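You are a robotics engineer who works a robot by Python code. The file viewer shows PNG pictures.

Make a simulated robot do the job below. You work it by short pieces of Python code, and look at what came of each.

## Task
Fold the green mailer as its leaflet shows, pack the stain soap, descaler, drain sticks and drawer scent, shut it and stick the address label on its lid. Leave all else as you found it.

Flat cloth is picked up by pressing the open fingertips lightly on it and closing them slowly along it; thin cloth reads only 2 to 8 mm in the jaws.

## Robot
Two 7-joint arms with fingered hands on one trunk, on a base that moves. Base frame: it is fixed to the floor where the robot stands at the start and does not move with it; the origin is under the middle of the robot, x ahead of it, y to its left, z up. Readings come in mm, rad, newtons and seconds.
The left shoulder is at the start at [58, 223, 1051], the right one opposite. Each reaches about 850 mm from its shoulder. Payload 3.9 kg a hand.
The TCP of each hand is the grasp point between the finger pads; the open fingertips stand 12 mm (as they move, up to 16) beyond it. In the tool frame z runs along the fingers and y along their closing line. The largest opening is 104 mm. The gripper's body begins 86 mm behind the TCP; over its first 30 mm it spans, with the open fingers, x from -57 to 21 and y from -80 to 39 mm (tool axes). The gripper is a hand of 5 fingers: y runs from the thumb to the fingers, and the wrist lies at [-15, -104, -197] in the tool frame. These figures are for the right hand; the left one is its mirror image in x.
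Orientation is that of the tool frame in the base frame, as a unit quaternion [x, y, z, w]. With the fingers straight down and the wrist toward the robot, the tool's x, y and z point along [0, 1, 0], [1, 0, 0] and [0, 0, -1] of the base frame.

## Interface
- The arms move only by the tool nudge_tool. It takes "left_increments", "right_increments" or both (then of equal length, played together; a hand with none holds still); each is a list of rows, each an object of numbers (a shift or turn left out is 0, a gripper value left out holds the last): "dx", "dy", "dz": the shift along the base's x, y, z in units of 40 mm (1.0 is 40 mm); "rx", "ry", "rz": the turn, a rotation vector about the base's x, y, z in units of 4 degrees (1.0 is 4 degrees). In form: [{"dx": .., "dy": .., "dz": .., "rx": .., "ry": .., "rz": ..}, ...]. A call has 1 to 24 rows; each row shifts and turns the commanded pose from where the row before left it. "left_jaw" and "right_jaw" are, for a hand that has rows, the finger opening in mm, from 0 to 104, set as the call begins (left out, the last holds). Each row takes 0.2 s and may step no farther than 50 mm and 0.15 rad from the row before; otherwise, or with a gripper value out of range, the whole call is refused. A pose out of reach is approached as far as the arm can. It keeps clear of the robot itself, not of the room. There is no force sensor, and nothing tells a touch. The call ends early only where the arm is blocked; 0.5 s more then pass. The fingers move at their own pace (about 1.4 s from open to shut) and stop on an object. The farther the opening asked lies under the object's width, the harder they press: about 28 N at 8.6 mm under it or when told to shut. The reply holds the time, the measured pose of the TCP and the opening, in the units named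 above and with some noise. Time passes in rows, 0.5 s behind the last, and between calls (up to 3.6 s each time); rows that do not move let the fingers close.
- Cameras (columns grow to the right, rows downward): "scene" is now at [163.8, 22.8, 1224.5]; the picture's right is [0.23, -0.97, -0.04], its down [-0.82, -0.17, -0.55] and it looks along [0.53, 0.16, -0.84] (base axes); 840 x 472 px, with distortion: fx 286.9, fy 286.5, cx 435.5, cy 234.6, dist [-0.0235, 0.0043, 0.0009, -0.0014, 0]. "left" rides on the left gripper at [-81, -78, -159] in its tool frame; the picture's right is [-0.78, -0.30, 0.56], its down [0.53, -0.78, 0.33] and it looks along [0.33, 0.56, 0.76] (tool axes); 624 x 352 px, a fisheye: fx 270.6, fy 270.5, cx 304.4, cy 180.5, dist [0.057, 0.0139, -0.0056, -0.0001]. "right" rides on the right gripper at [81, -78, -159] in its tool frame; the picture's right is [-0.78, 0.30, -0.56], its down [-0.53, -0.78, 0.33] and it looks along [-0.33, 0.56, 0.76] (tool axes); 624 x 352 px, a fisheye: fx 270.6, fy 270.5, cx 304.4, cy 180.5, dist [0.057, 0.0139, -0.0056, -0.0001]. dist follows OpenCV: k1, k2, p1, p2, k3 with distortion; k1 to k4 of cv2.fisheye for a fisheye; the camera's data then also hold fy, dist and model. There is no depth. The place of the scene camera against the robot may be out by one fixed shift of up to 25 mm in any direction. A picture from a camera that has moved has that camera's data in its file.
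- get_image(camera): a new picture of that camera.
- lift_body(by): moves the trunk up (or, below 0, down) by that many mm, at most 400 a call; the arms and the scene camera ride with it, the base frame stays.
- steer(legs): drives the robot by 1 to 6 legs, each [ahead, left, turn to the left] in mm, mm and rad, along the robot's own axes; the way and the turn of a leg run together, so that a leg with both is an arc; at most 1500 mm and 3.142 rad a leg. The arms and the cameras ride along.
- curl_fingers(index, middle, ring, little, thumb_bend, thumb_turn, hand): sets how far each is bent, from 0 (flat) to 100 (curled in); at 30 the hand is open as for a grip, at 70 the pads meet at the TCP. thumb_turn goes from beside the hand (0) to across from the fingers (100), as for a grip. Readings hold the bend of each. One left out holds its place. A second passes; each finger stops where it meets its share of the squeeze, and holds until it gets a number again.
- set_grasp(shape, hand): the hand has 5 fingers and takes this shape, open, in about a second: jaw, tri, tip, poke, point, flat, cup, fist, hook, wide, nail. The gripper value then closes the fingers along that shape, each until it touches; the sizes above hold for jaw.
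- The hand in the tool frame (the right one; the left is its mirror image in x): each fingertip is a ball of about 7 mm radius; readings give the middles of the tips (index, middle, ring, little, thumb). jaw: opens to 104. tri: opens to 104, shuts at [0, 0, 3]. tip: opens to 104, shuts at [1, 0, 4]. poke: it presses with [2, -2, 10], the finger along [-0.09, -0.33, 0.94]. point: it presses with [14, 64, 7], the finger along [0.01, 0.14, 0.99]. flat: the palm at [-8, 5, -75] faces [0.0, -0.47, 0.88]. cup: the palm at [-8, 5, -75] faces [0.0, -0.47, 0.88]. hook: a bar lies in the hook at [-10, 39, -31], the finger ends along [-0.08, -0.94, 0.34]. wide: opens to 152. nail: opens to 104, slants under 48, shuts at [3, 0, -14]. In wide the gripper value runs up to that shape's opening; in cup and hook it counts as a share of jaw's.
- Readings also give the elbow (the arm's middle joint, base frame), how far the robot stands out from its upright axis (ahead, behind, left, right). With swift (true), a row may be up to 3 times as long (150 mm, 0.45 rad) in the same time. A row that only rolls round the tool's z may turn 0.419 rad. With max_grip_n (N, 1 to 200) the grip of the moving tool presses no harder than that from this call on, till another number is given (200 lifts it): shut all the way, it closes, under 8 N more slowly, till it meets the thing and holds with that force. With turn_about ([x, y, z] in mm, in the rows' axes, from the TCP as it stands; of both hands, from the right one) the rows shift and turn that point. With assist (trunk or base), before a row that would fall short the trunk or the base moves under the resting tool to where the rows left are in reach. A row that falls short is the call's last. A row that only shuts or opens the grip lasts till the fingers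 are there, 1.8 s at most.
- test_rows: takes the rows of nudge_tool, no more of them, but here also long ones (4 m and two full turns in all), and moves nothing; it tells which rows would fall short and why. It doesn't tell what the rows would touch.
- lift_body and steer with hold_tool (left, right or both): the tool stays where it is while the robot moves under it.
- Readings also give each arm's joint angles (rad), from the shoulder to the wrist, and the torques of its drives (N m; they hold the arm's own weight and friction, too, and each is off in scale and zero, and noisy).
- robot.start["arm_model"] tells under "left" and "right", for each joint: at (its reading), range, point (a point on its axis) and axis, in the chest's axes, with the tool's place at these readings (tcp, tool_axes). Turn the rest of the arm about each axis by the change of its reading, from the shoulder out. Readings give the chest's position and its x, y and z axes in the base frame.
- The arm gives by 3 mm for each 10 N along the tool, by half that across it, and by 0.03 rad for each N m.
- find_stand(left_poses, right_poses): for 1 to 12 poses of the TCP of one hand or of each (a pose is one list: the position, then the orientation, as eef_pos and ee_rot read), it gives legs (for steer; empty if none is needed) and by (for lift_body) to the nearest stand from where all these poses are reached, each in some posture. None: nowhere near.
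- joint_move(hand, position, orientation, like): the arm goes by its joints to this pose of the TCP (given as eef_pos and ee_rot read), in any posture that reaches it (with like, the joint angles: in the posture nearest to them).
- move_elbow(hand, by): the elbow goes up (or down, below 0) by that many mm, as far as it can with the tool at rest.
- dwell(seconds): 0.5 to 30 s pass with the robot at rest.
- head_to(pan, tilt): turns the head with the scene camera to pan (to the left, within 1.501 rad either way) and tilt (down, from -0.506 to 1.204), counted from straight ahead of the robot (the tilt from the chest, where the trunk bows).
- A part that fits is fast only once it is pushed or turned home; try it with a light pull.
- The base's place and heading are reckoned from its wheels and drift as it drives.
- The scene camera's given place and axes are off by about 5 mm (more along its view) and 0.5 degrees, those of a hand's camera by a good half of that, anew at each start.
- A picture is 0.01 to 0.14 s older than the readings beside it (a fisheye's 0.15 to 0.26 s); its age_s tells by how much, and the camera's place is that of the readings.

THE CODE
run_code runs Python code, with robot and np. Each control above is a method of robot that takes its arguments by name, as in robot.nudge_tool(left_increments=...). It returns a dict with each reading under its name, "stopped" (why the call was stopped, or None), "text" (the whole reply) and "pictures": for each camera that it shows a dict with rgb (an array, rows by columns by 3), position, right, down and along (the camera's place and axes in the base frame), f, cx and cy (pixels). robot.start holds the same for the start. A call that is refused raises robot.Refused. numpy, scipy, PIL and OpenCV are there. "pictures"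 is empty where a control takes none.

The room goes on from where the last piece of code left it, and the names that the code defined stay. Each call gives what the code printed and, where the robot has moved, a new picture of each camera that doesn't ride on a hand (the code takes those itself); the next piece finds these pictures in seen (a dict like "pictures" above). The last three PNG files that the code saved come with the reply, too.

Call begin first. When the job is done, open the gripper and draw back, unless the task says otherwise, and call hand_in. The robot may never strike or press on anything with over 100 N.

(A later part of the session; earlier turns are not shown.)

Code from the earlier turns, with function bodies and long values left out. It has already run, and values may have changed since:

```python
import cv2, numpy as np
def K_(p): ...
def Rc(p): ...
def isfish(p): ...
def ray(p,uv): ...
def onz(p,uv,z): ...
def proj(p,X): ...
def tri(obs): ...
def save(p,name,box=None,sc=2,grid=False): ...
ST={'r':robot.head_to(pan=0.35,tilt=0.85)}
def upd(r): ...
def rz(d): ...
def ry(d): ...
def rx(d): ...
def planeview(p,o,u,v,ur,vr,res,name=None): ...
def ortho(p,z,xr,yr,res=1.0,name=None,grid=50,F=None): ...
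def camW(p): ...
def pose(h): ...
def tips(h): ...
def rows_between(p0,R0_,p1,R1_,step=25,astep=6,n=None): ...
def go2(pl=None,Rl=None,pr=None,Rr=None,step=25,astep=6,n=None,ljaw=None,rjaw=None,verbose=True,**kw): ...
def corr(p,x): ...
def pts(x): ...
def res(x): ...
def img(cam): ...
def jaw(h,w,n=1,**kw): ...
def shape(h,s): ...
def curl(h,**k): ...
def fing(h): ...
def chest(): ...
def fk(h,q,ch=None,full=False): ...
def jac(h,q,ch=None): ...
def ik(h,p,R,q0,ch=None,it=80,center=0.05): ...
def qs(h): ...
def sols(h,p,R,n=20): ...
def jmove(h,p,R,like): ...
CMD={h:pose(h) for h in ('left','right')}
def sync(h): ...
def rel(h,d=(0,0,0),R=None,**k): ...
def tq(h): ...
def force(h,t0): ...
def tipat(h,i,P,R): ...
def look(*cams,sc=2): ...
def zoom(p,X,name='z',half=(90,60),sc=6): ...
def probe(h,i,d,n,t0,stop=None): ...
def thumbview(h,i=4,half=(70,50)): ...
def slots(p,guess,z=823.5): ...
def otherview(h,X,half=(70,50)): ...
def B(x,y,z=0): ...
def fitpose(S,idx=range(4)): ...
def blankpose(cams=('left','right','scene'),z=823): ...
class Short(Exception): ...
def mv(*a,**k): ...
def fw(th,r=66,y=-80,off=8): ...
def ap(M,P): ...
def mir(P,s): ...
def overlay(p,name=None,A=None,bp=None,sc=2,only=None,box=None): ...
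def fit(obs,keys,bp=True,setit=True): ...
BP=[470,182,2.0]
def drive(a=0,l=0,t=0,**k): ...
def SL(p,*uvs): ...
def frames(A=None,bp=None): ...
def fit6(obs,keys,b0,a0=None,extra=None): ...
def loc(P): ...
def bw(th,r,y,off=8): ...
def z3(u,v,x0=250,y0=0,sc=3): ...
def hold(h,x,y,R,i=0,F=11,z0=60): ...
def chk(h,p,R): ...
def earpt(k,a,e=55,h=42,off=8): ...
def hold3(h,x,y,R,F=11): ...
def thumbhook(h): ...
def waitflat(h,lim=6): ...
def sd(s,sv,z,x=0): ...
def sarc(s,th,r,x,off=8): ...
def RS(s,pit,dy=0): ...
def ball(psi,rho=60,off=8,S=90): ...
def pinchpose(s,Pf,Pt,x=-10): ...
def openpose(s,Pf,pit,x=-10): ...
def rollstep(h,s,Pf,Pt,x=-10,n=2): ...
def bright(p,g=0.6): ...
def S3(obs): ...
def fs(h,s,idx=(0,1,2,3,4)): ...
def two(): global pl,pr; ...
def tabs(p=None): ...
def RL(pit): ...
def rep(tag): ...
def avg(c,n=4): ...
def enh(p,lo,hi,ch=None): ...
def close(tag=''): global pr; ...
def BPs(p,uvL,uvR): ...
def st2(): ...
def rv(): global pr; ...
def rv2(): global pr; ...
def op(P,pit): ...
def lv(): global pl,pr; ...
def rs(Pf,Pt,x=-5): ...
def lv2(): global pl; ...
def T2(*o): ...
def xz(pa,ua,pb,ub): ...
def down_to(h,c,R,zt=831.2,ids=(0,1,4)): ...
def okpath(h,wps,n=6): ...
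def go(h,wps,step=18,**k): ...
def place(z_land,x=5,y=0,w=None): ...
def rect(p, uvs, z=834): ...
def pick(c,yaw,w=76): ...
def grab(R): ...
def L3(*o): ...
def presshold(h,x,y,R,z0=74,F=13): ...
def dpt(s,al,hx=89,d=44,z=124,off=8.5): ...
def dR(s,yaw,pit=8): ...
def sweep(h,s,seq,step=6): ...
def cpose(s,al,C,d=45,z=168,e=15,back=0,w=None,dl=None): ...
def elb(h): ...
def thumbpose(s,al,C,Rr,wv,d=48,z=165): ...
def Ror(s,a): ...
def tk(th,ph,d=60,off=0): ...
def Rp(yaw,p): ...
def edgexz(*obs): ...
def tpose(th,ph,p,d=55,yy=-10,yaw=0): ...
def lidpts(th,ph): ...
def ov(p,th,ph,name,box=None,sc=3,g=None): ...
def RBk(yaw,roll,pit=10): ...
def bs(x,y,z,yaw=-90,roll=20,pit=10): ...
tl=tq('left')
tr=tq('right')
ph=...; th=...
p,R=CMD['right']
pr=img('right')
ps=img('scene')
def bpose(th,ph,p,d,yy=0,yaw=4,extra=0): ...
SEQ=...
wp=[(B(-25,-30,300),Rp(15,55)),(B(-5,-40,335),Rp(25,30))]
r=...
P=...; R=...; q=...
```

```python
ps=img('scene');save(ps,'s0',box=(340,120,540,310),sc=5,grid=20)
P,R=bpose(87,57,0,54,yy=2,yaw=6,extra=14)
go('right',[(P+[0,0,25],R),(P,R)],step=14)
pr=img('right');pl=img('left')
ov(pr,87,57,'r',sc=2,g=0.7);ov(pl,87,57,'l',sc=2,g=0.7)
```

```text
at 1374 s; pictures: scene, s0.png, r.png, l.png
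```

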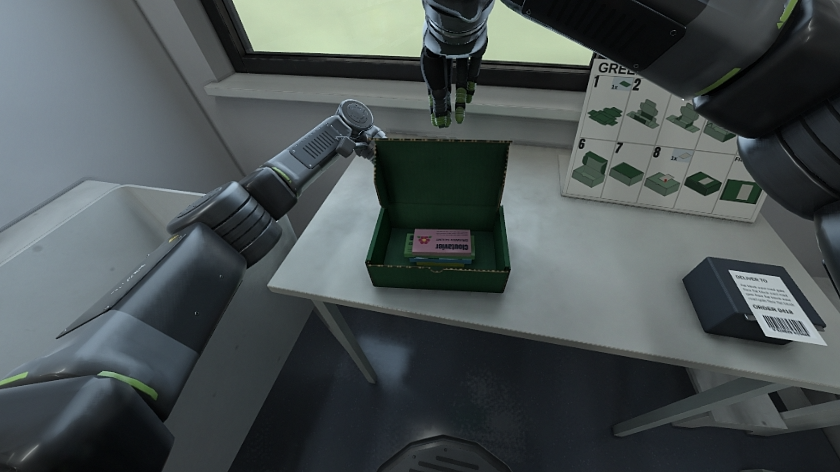

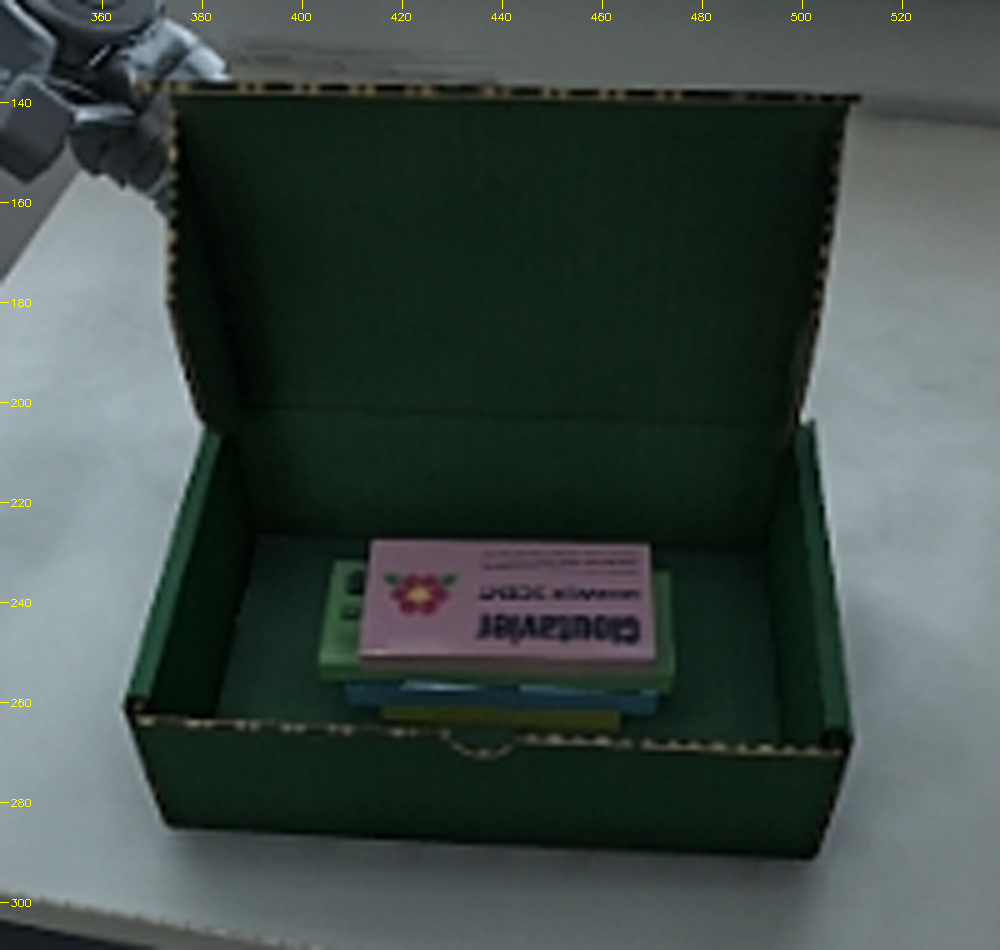

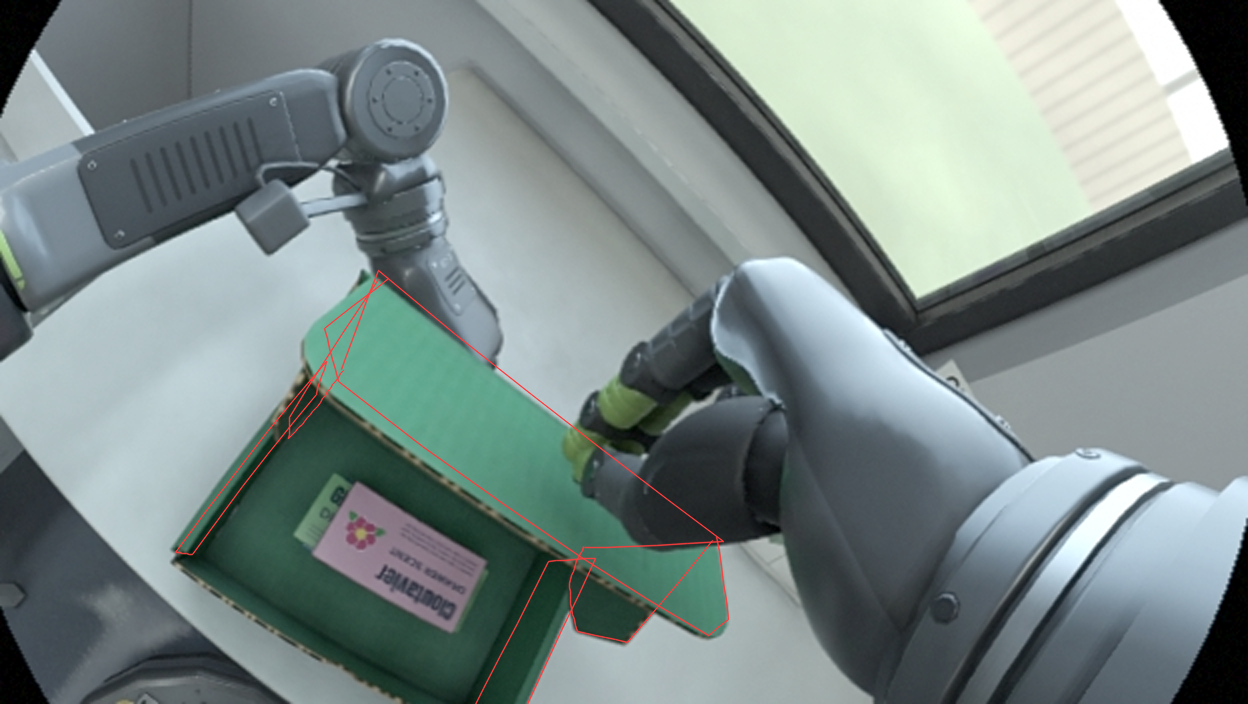

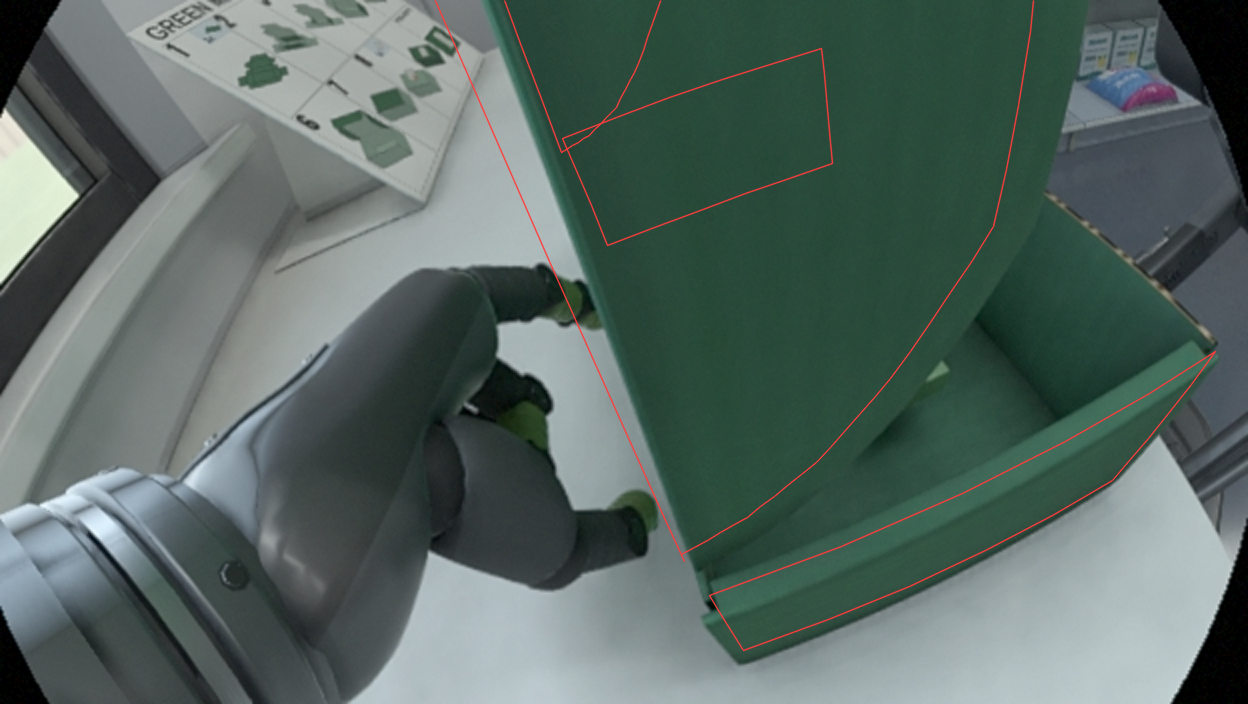

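```python
bp,l=BPs(ps,(373,285),(503.3,291.3));print(bp,l)
BP[:]=[494,167,7.3]
tr=tq('right');tl=tq('left')
for s in [(85,58,0,55)]+SEQ[1:5]:
    go('right',[bpose(*s,yy=0,yaw=5)],step=7)
    print(s,force('right',tr).round(1),force('left',tl).round(1),elb('right'))
pr=img('right');pl=img('left')
ov(pr,s[0],s[1],'r',sc=2,g=0.7);ov(pl,s[0],s[1],'l',sc=2,g=0.7)
```

```text
[np.float64(496.4), np.float64(164.9), np.float64(7.7)] 243.73612896281708
(85, 58, 0, 55) [0.9 1.  0.3] [0.1 0.4 0.3] [ 369. -156. 1190.]
(80, 64, 2, 53) [0.6 1.4 1. ] [-0.   0.2  0.1] [ 368. -165. 1186.]
(70, 74, 6, 51) [-0.2  0.8  2.9] [ 0.1  0.  -0. ] [ 374. -179. 1176.]
(60, 82, 12, 50) [-2.1  1.3  3.7] [0.3 0.7 0.7] [ 377. -181. 1166.]
(50, 90, 18, 48) [-2.7  1.7  3.7] [ 0.1  0.3 -0.1] [ 375. -179. 1151.]
at 1380 s; pictures: scene, r.png, l.png
```

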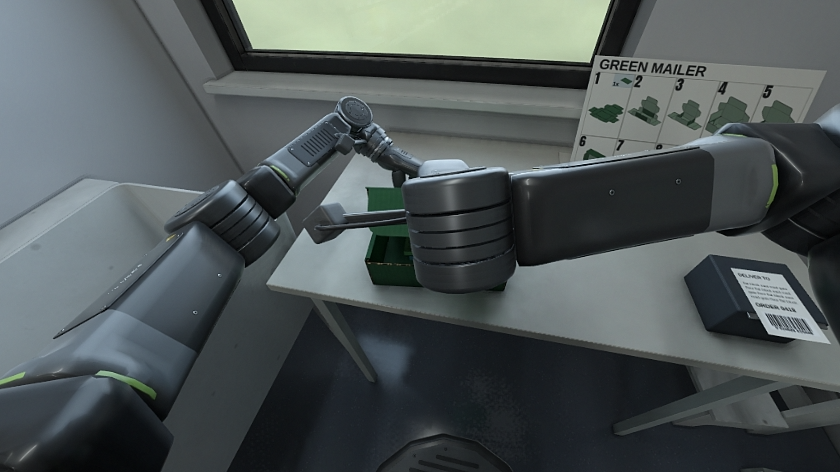

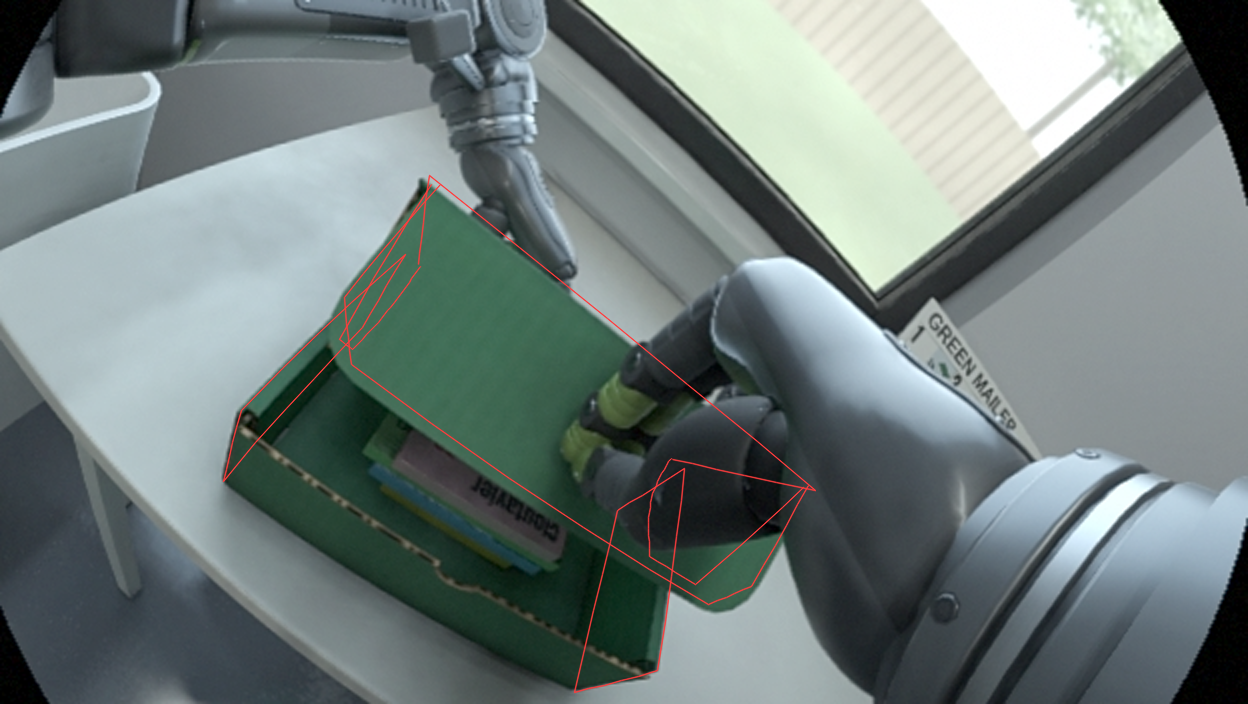

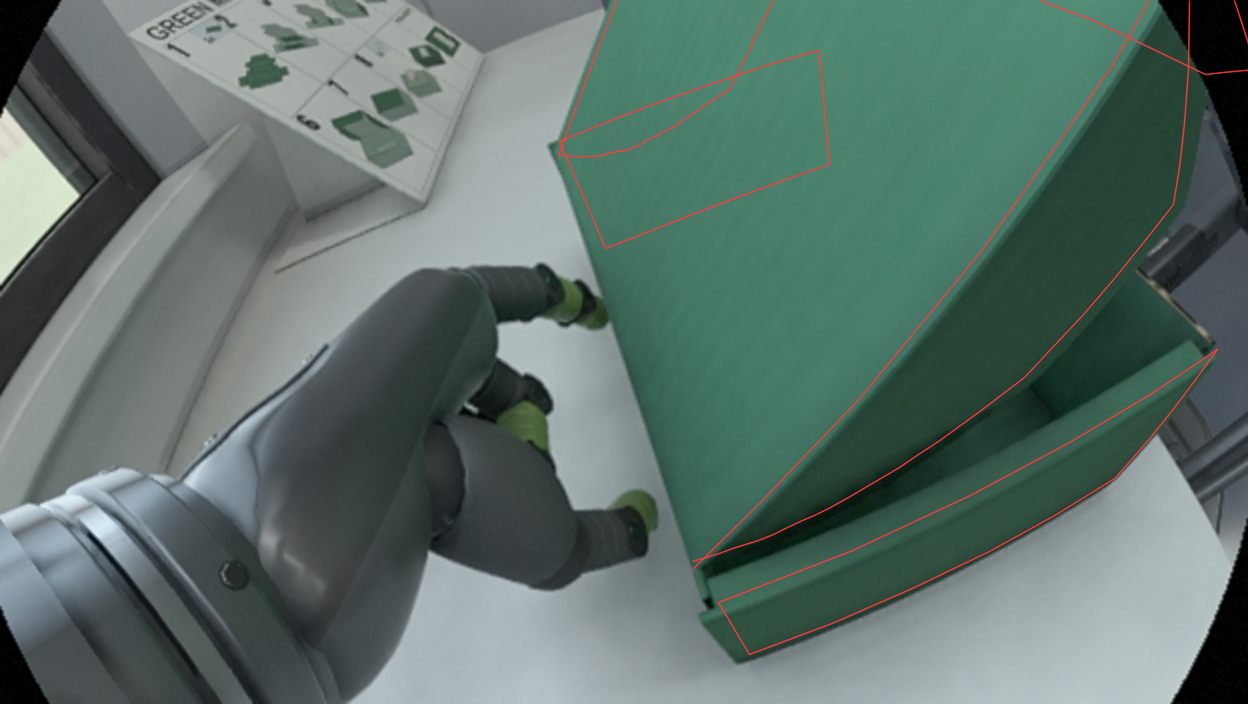

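```python
for s in [(42,96,23,47),(37,100,26,46),(33,103,28,45)]:
    go('right',[bpose(*s,yy=0,yaw=5)],step=6)
    print(s,force('right',tr).round(1),force('left',tl).round(1),elb('right'),qs('right')[5])
pr=img('right');pl=img('left')
ov(pr,s[0],s[1],'r',box=(90,70,420,352),sc=4,g=0.7);save(bright(pr,0.7) if False else pr,'r1',box=(90,70,420,352),sc=4);ov(pl,s[0],s[1],'l',sc=2,g=0.7)
```

```text
(42, 96, 23, 47) [-4.6 -0.1  5.8] [1.8 0.7 0.2] [ 379. -169. 1142.] -1.759
(37, 100, 26, 46) [-4.6  0.1  5. ] [3.9 1.3 0.9] [ 380. -167. 1130.] -1.794
(33, 103, 28, 45) [-5.1 -0.3  5. ] [5.6 1.4 0.6] [ 379. -159. 1124.] -1.82
at 1383 s; pictures: scene, r.png, r1.png, l.png
```

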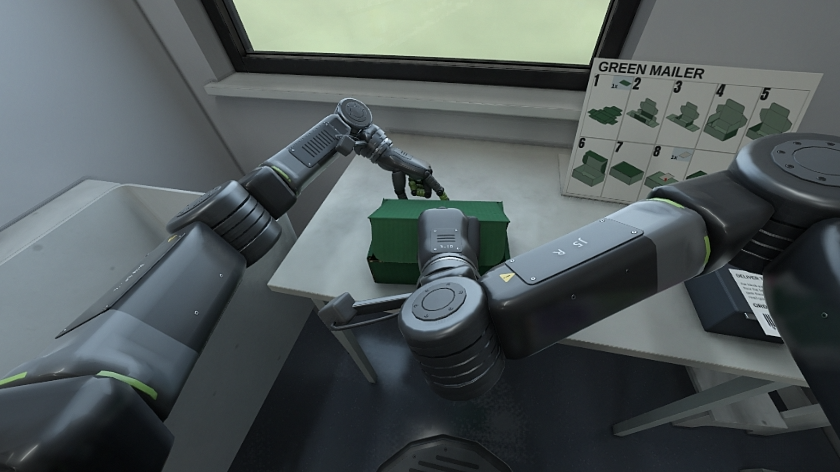

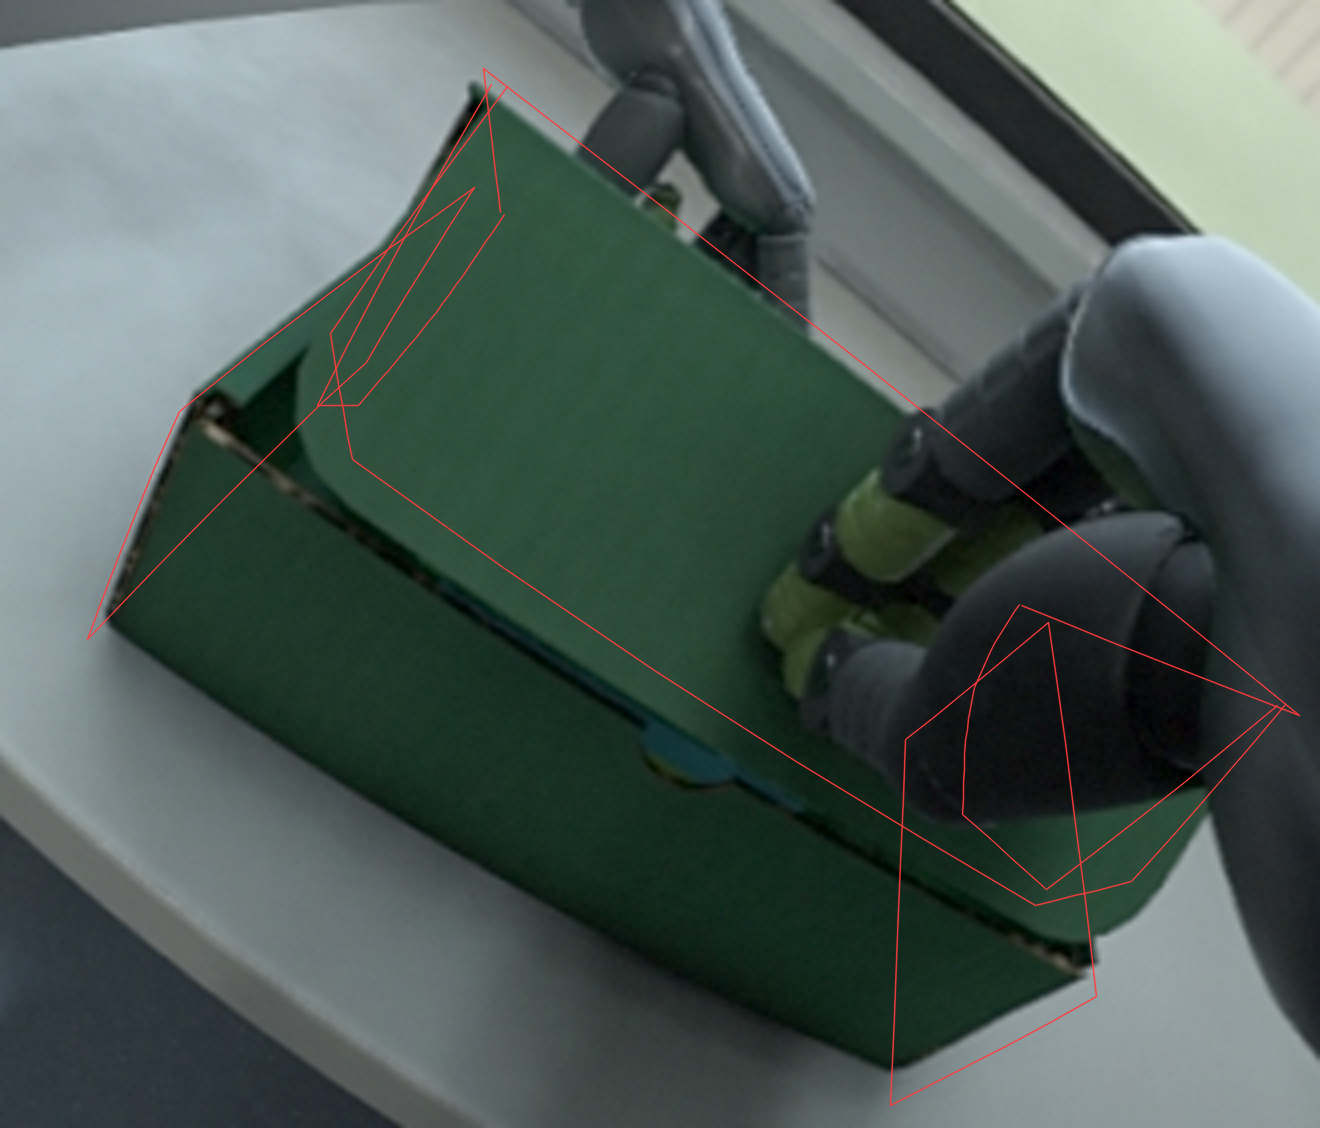

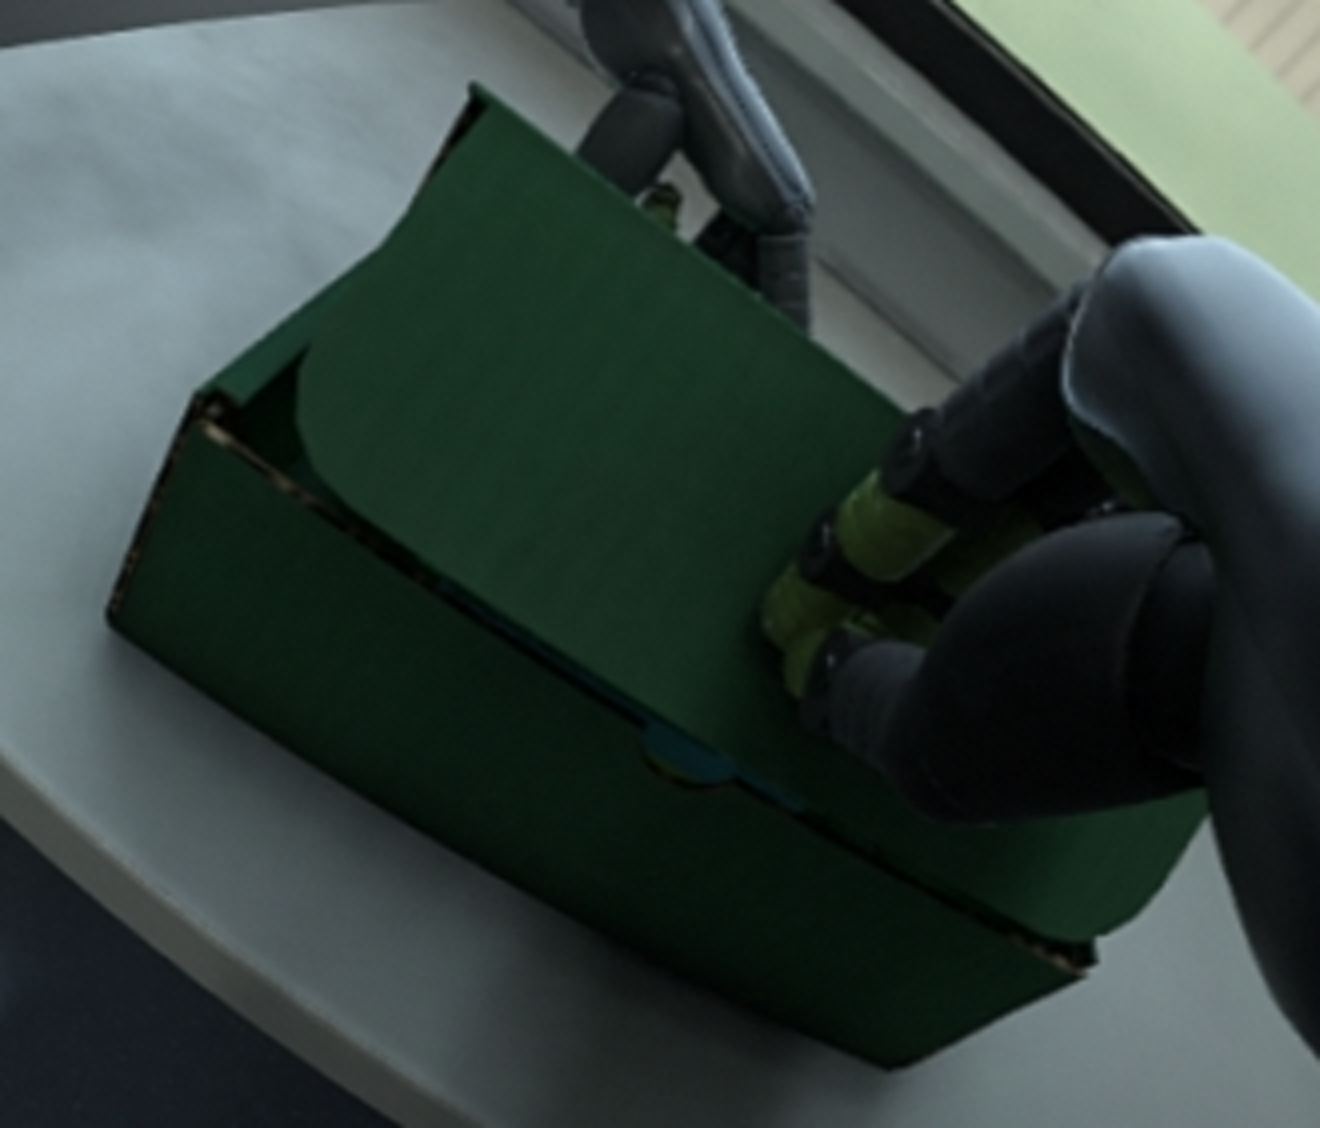

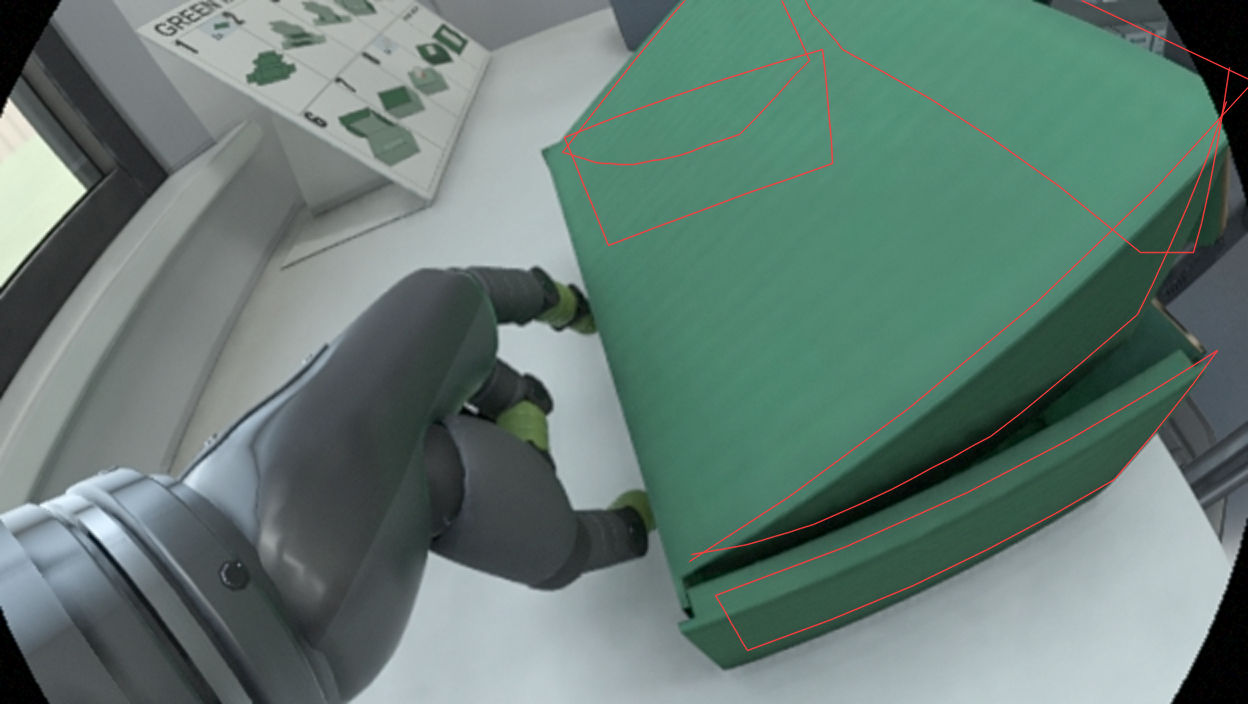

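```python
def onY(p,uv,y):
    o=loc(p['position']);d=rz(-BP[2]).apply(ray(p,[uv]))[0];return (o+d*(y-o[1])/d[1]).round(1)
def c4(u,v): return (90+u/4-.4,70+v/4-.4)
print('cam',loc(pr['position']))
print('wall top',loc(onz(pr,[c4(205,425),c4(640,735),c4(1082,972)],822+77)).round(1))
print('wall bottom',loc(onz(pr,[c4(110,620),c4(893,1068)],822)).round(1))
C=L3((pr,c4(474,84)),(pl,(612,62)));print('crease L',C)
o=loc(pr['position'])
for uv in (c4(400,540),c4(700,730),c4(1030,925)):
    d=rz(-BP[2]).apply(ray(pr,[uv]))[0]
    print([ (o+d*(x-o[0])/d[0]).round(0).tolist() for x in (-85,-80,-75,-70)])
for uv in (c4(500,105),c4(880,392)):
    d=rz(-BP[2]).apply(ray(pr,[uv]))[0]
    print('crease',[ (o+d*(x-o[0])/d[0]).round(0).tolist() for x in (-50,-45,-40)])
print(loc(tips('right')).round(0).tolist())
ps=img('scene');save(bright(ps,0.7) if False else ps,'s',box=(350,180,530,300),sc=6,grid=10)
```

```text
cam [-229.384   67.52   224.99 ]
wall top [[ -75.1  114.9   77. ]
 [ -76.7   11.9   77. ]
 [ -71.2 -116.2   77. ]]
wall bottom [[ -68.2  119.5    0. ]
 [ -64.3 -121.2    0. ]]
crease L ([-37.2, 111.3, 148.9], [0.3, 0.3])
[[-85.0, 72.0, 92.0], [-80.0, 72.0, 87.0], [-75.0, 72.0, 83.0], [-70.0, 72.0, 78.0]]
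[[-85.0, 7.0, 94.0], [-80.0, 5.0, 90.0], [-75.0, 3.0, 85.0], [-70.0, 1.0, 81.0]]
[[-85.0, -78.0, 95.0], [-80.0, -83.0, 90.0], [-75.0, -88.0, 86.0], [-70.0, -93.0, 81.0]]
crease [[-50.0, 103.0, 154.0], [-45.0, 104.0, 152.0], [-40.0, 105.0, 150.0]]
crease [[-50.0, 18.0, 155.0], [-45.0, 16.0, 153.0], [-40.0, 15.0, 151.0]]
[[-75.0, 6.0, 124.0], [-75.0, -11.0, 125.0], [-74.0, -27.0, 129.0], [-46.0, -40.0, 156.0], [-80.0, -2.0, 123.0]]
at 1383 s; pictures: s.png
```

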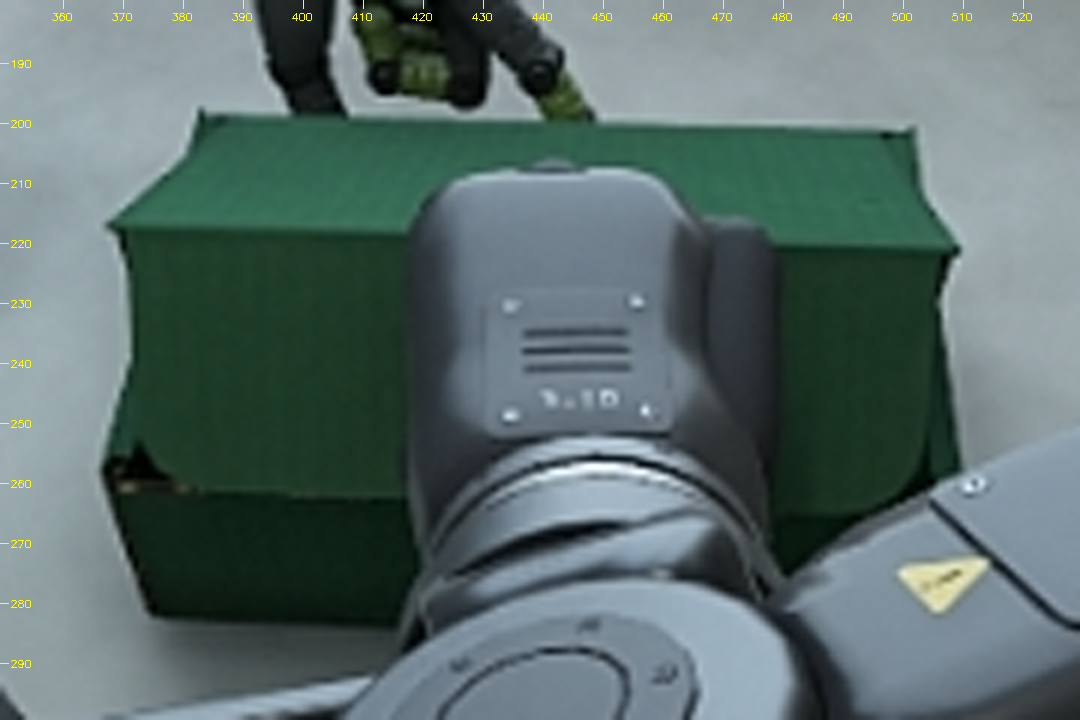

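```python
print(ST['r']['right_fingertips'],ST['r']['right_bend'])
def relB(h,d,step=4):
    p,R=CMD[h];go(h,[(p+rz(BP[2]).apply(d),R)],step=step)
relB('right',[5,0,-0.5])
print(force('right',tr).round(1),force('left',tl).round(1),loc(tips('right')).round(0).tolist())
pr=img('right');pl=img('left');ps=img('scene')
def gam(p,g=0.7): return (255*(p['rgb']/255.)**g).astype(np.uint8)
save(gam(pr),'r1',box=(90,70,420,352),sc=4);save(gam(ps),'s',box=(350,180,530,300),sc=6,grid=10);save(gam(pl),'l',box=(480,0,624,220),sc=4,grid=20)
```

```text
[[6.0, 3.2, 3.9], [-11.1, 2.3, 2.9], [-27.2, 3.9, -0.6], [-42.9, 39.8, -11.6], [-1.7, -2.9, 2.2]] [70.0, 71.0, 71.0, 45.0, 71.0, 100.0]
[-7.  -0.4  6.2] [7.7 1.7 0.5] [[-72.0, 8.0, 122.0], [-69.0, -12.0, 123.0], [-68.0, -28.0, 127.0], [-41.0, -41.0, 153.0], [-74.0, -1.0, 124.0]]
at 1384 s; pictures: scene, r1.png, s.png, l.png
```

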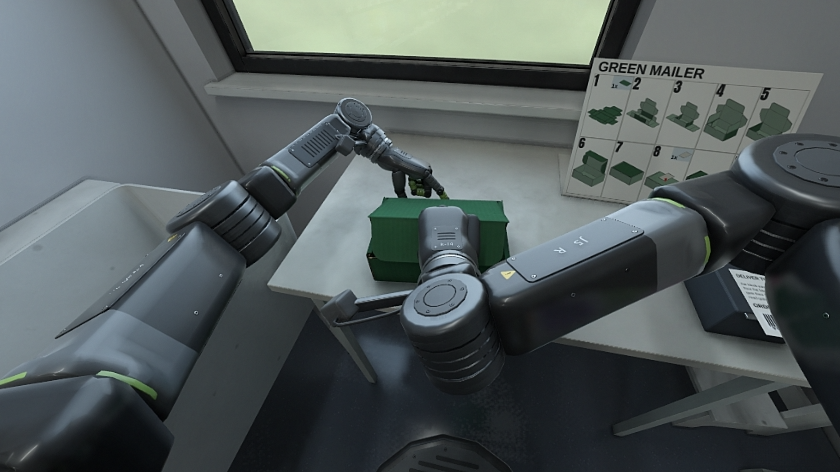

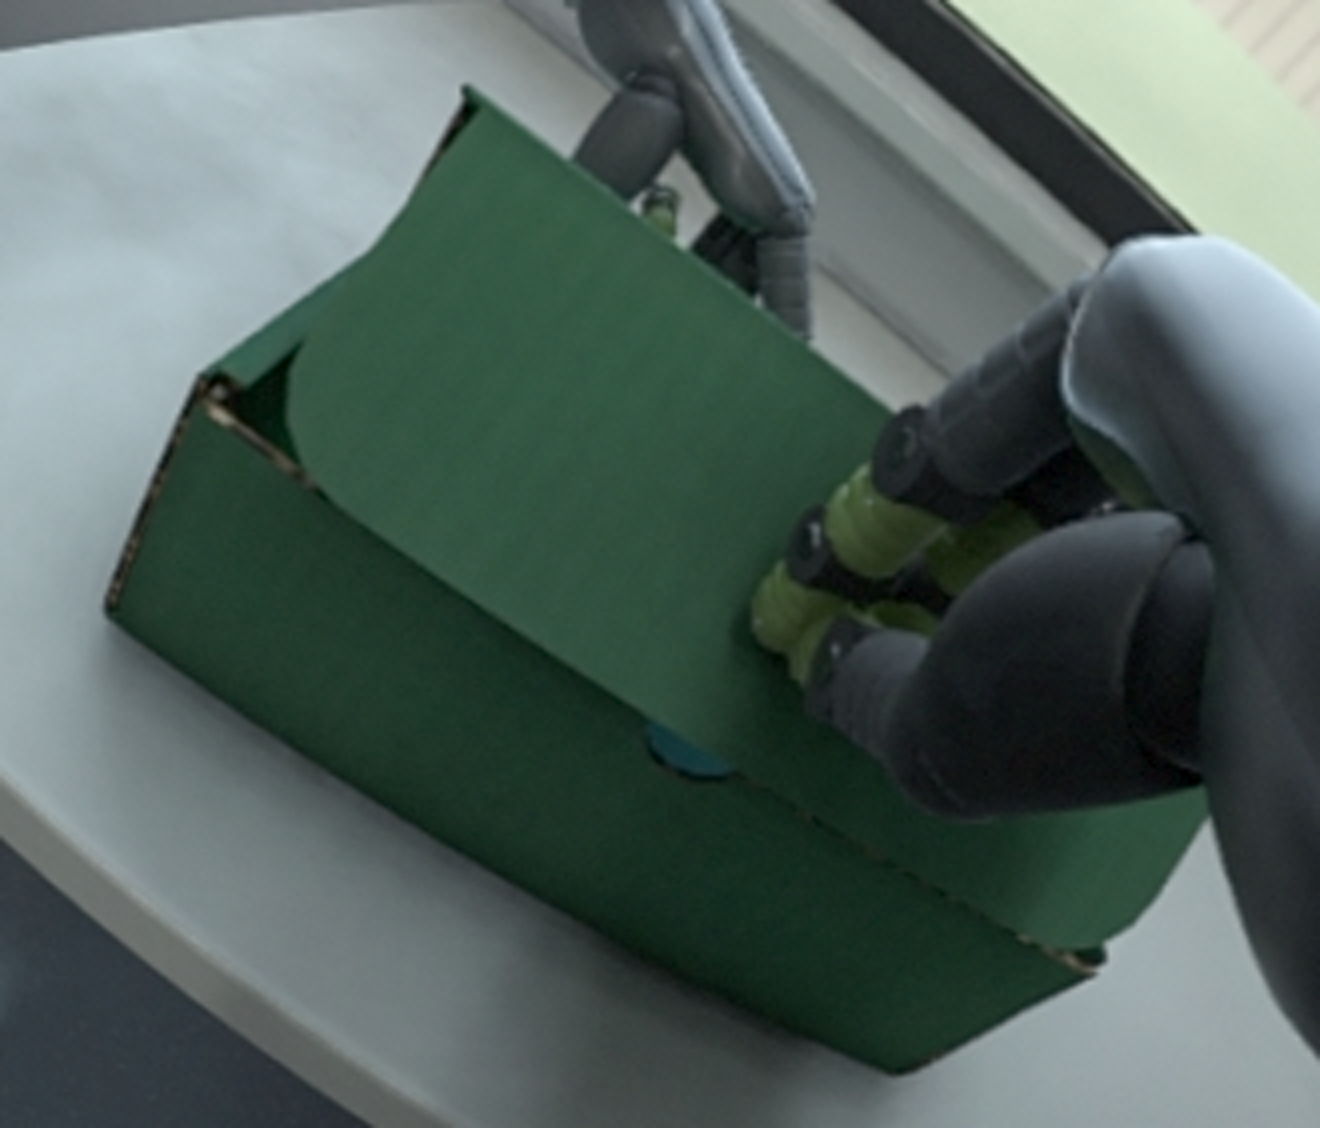

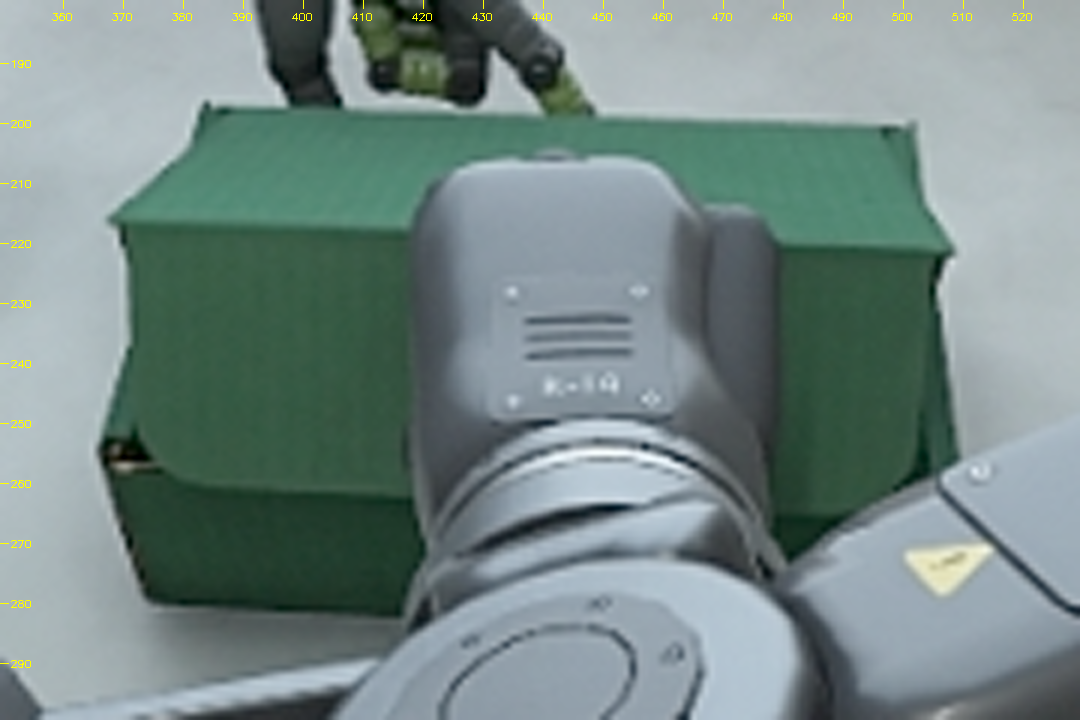

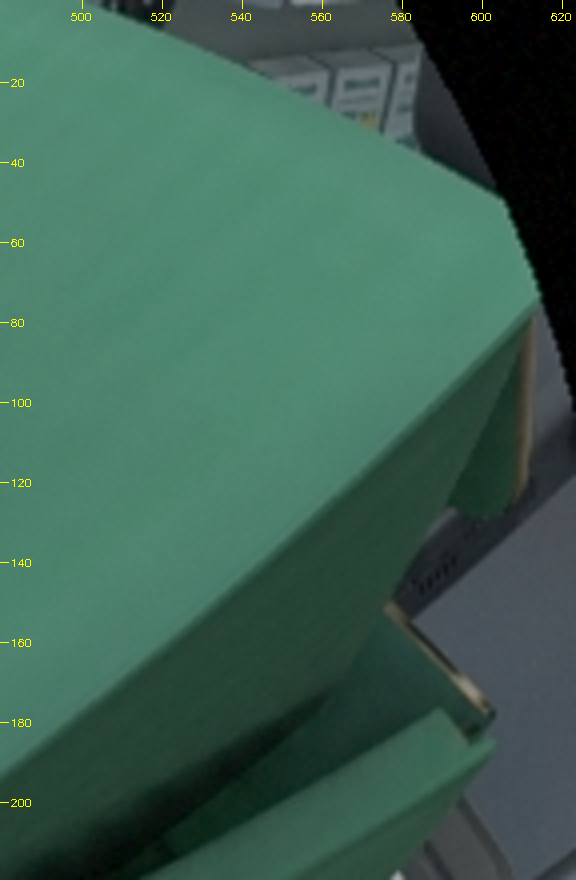

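```python
curl('right',little=100)
print(ST['r']['right_fingertips'],ST['r']['right_bend'],force('right',tr).round(1),force('left',tl).round(1))
print(loc(tips('left')).round(0)[[0,4]].tolist(),ST['r']['left_fingertips'][0])
relB('right',[1,0,3])
relB('left',[-5,0,0])
print(force('right',tr).round(1),force('left',tl).round(1),loc(tips('right')).round(0).tolist(),loc(tips('left')).round(0)[[0,4]].tolist())
pr=img('right');pl=img('left');ps=img('scene')
save(gam(pr),'r1',box=(90,70,420,352),sc=4);save(gam(ps),'s',box=(350,180,530,300),sc=6,grid=10);save(gam(pl),'l',sc=2)
```

```text
[[9.5, -2.1, 2.2], [-10.9, 0.5, 2.5], [-27.2, 3.9, -0.6], [-47.7, 35.3, -11.7], [0.5, 3.0, -0.8]] [72.0, 72.0, 71.0, 49.0, 75.0, 100.0] [-3.7  2.7  2.5] [6.9 1.3 0.7]
[[97.0, -13.0, 51.0], [99.0, 67.0, 31.0]] [-9.5, 63.9, -0.4]
[-4.   0.6  1.9] [8.9 2.  1.4] [[-74.0, 8.0, 123.0], [-72.0, -12.0, 124.0], [-68.0, -28.0, 128.0], [-46.0, -48.0, 155.0], [-69.0, -0.0, 129.0]] [[93.0, -13.0, 49.0], [94.0, 67.0, 30.0]]
at 1387 s; pictures: scene, r1.png, s.png, l.png
```

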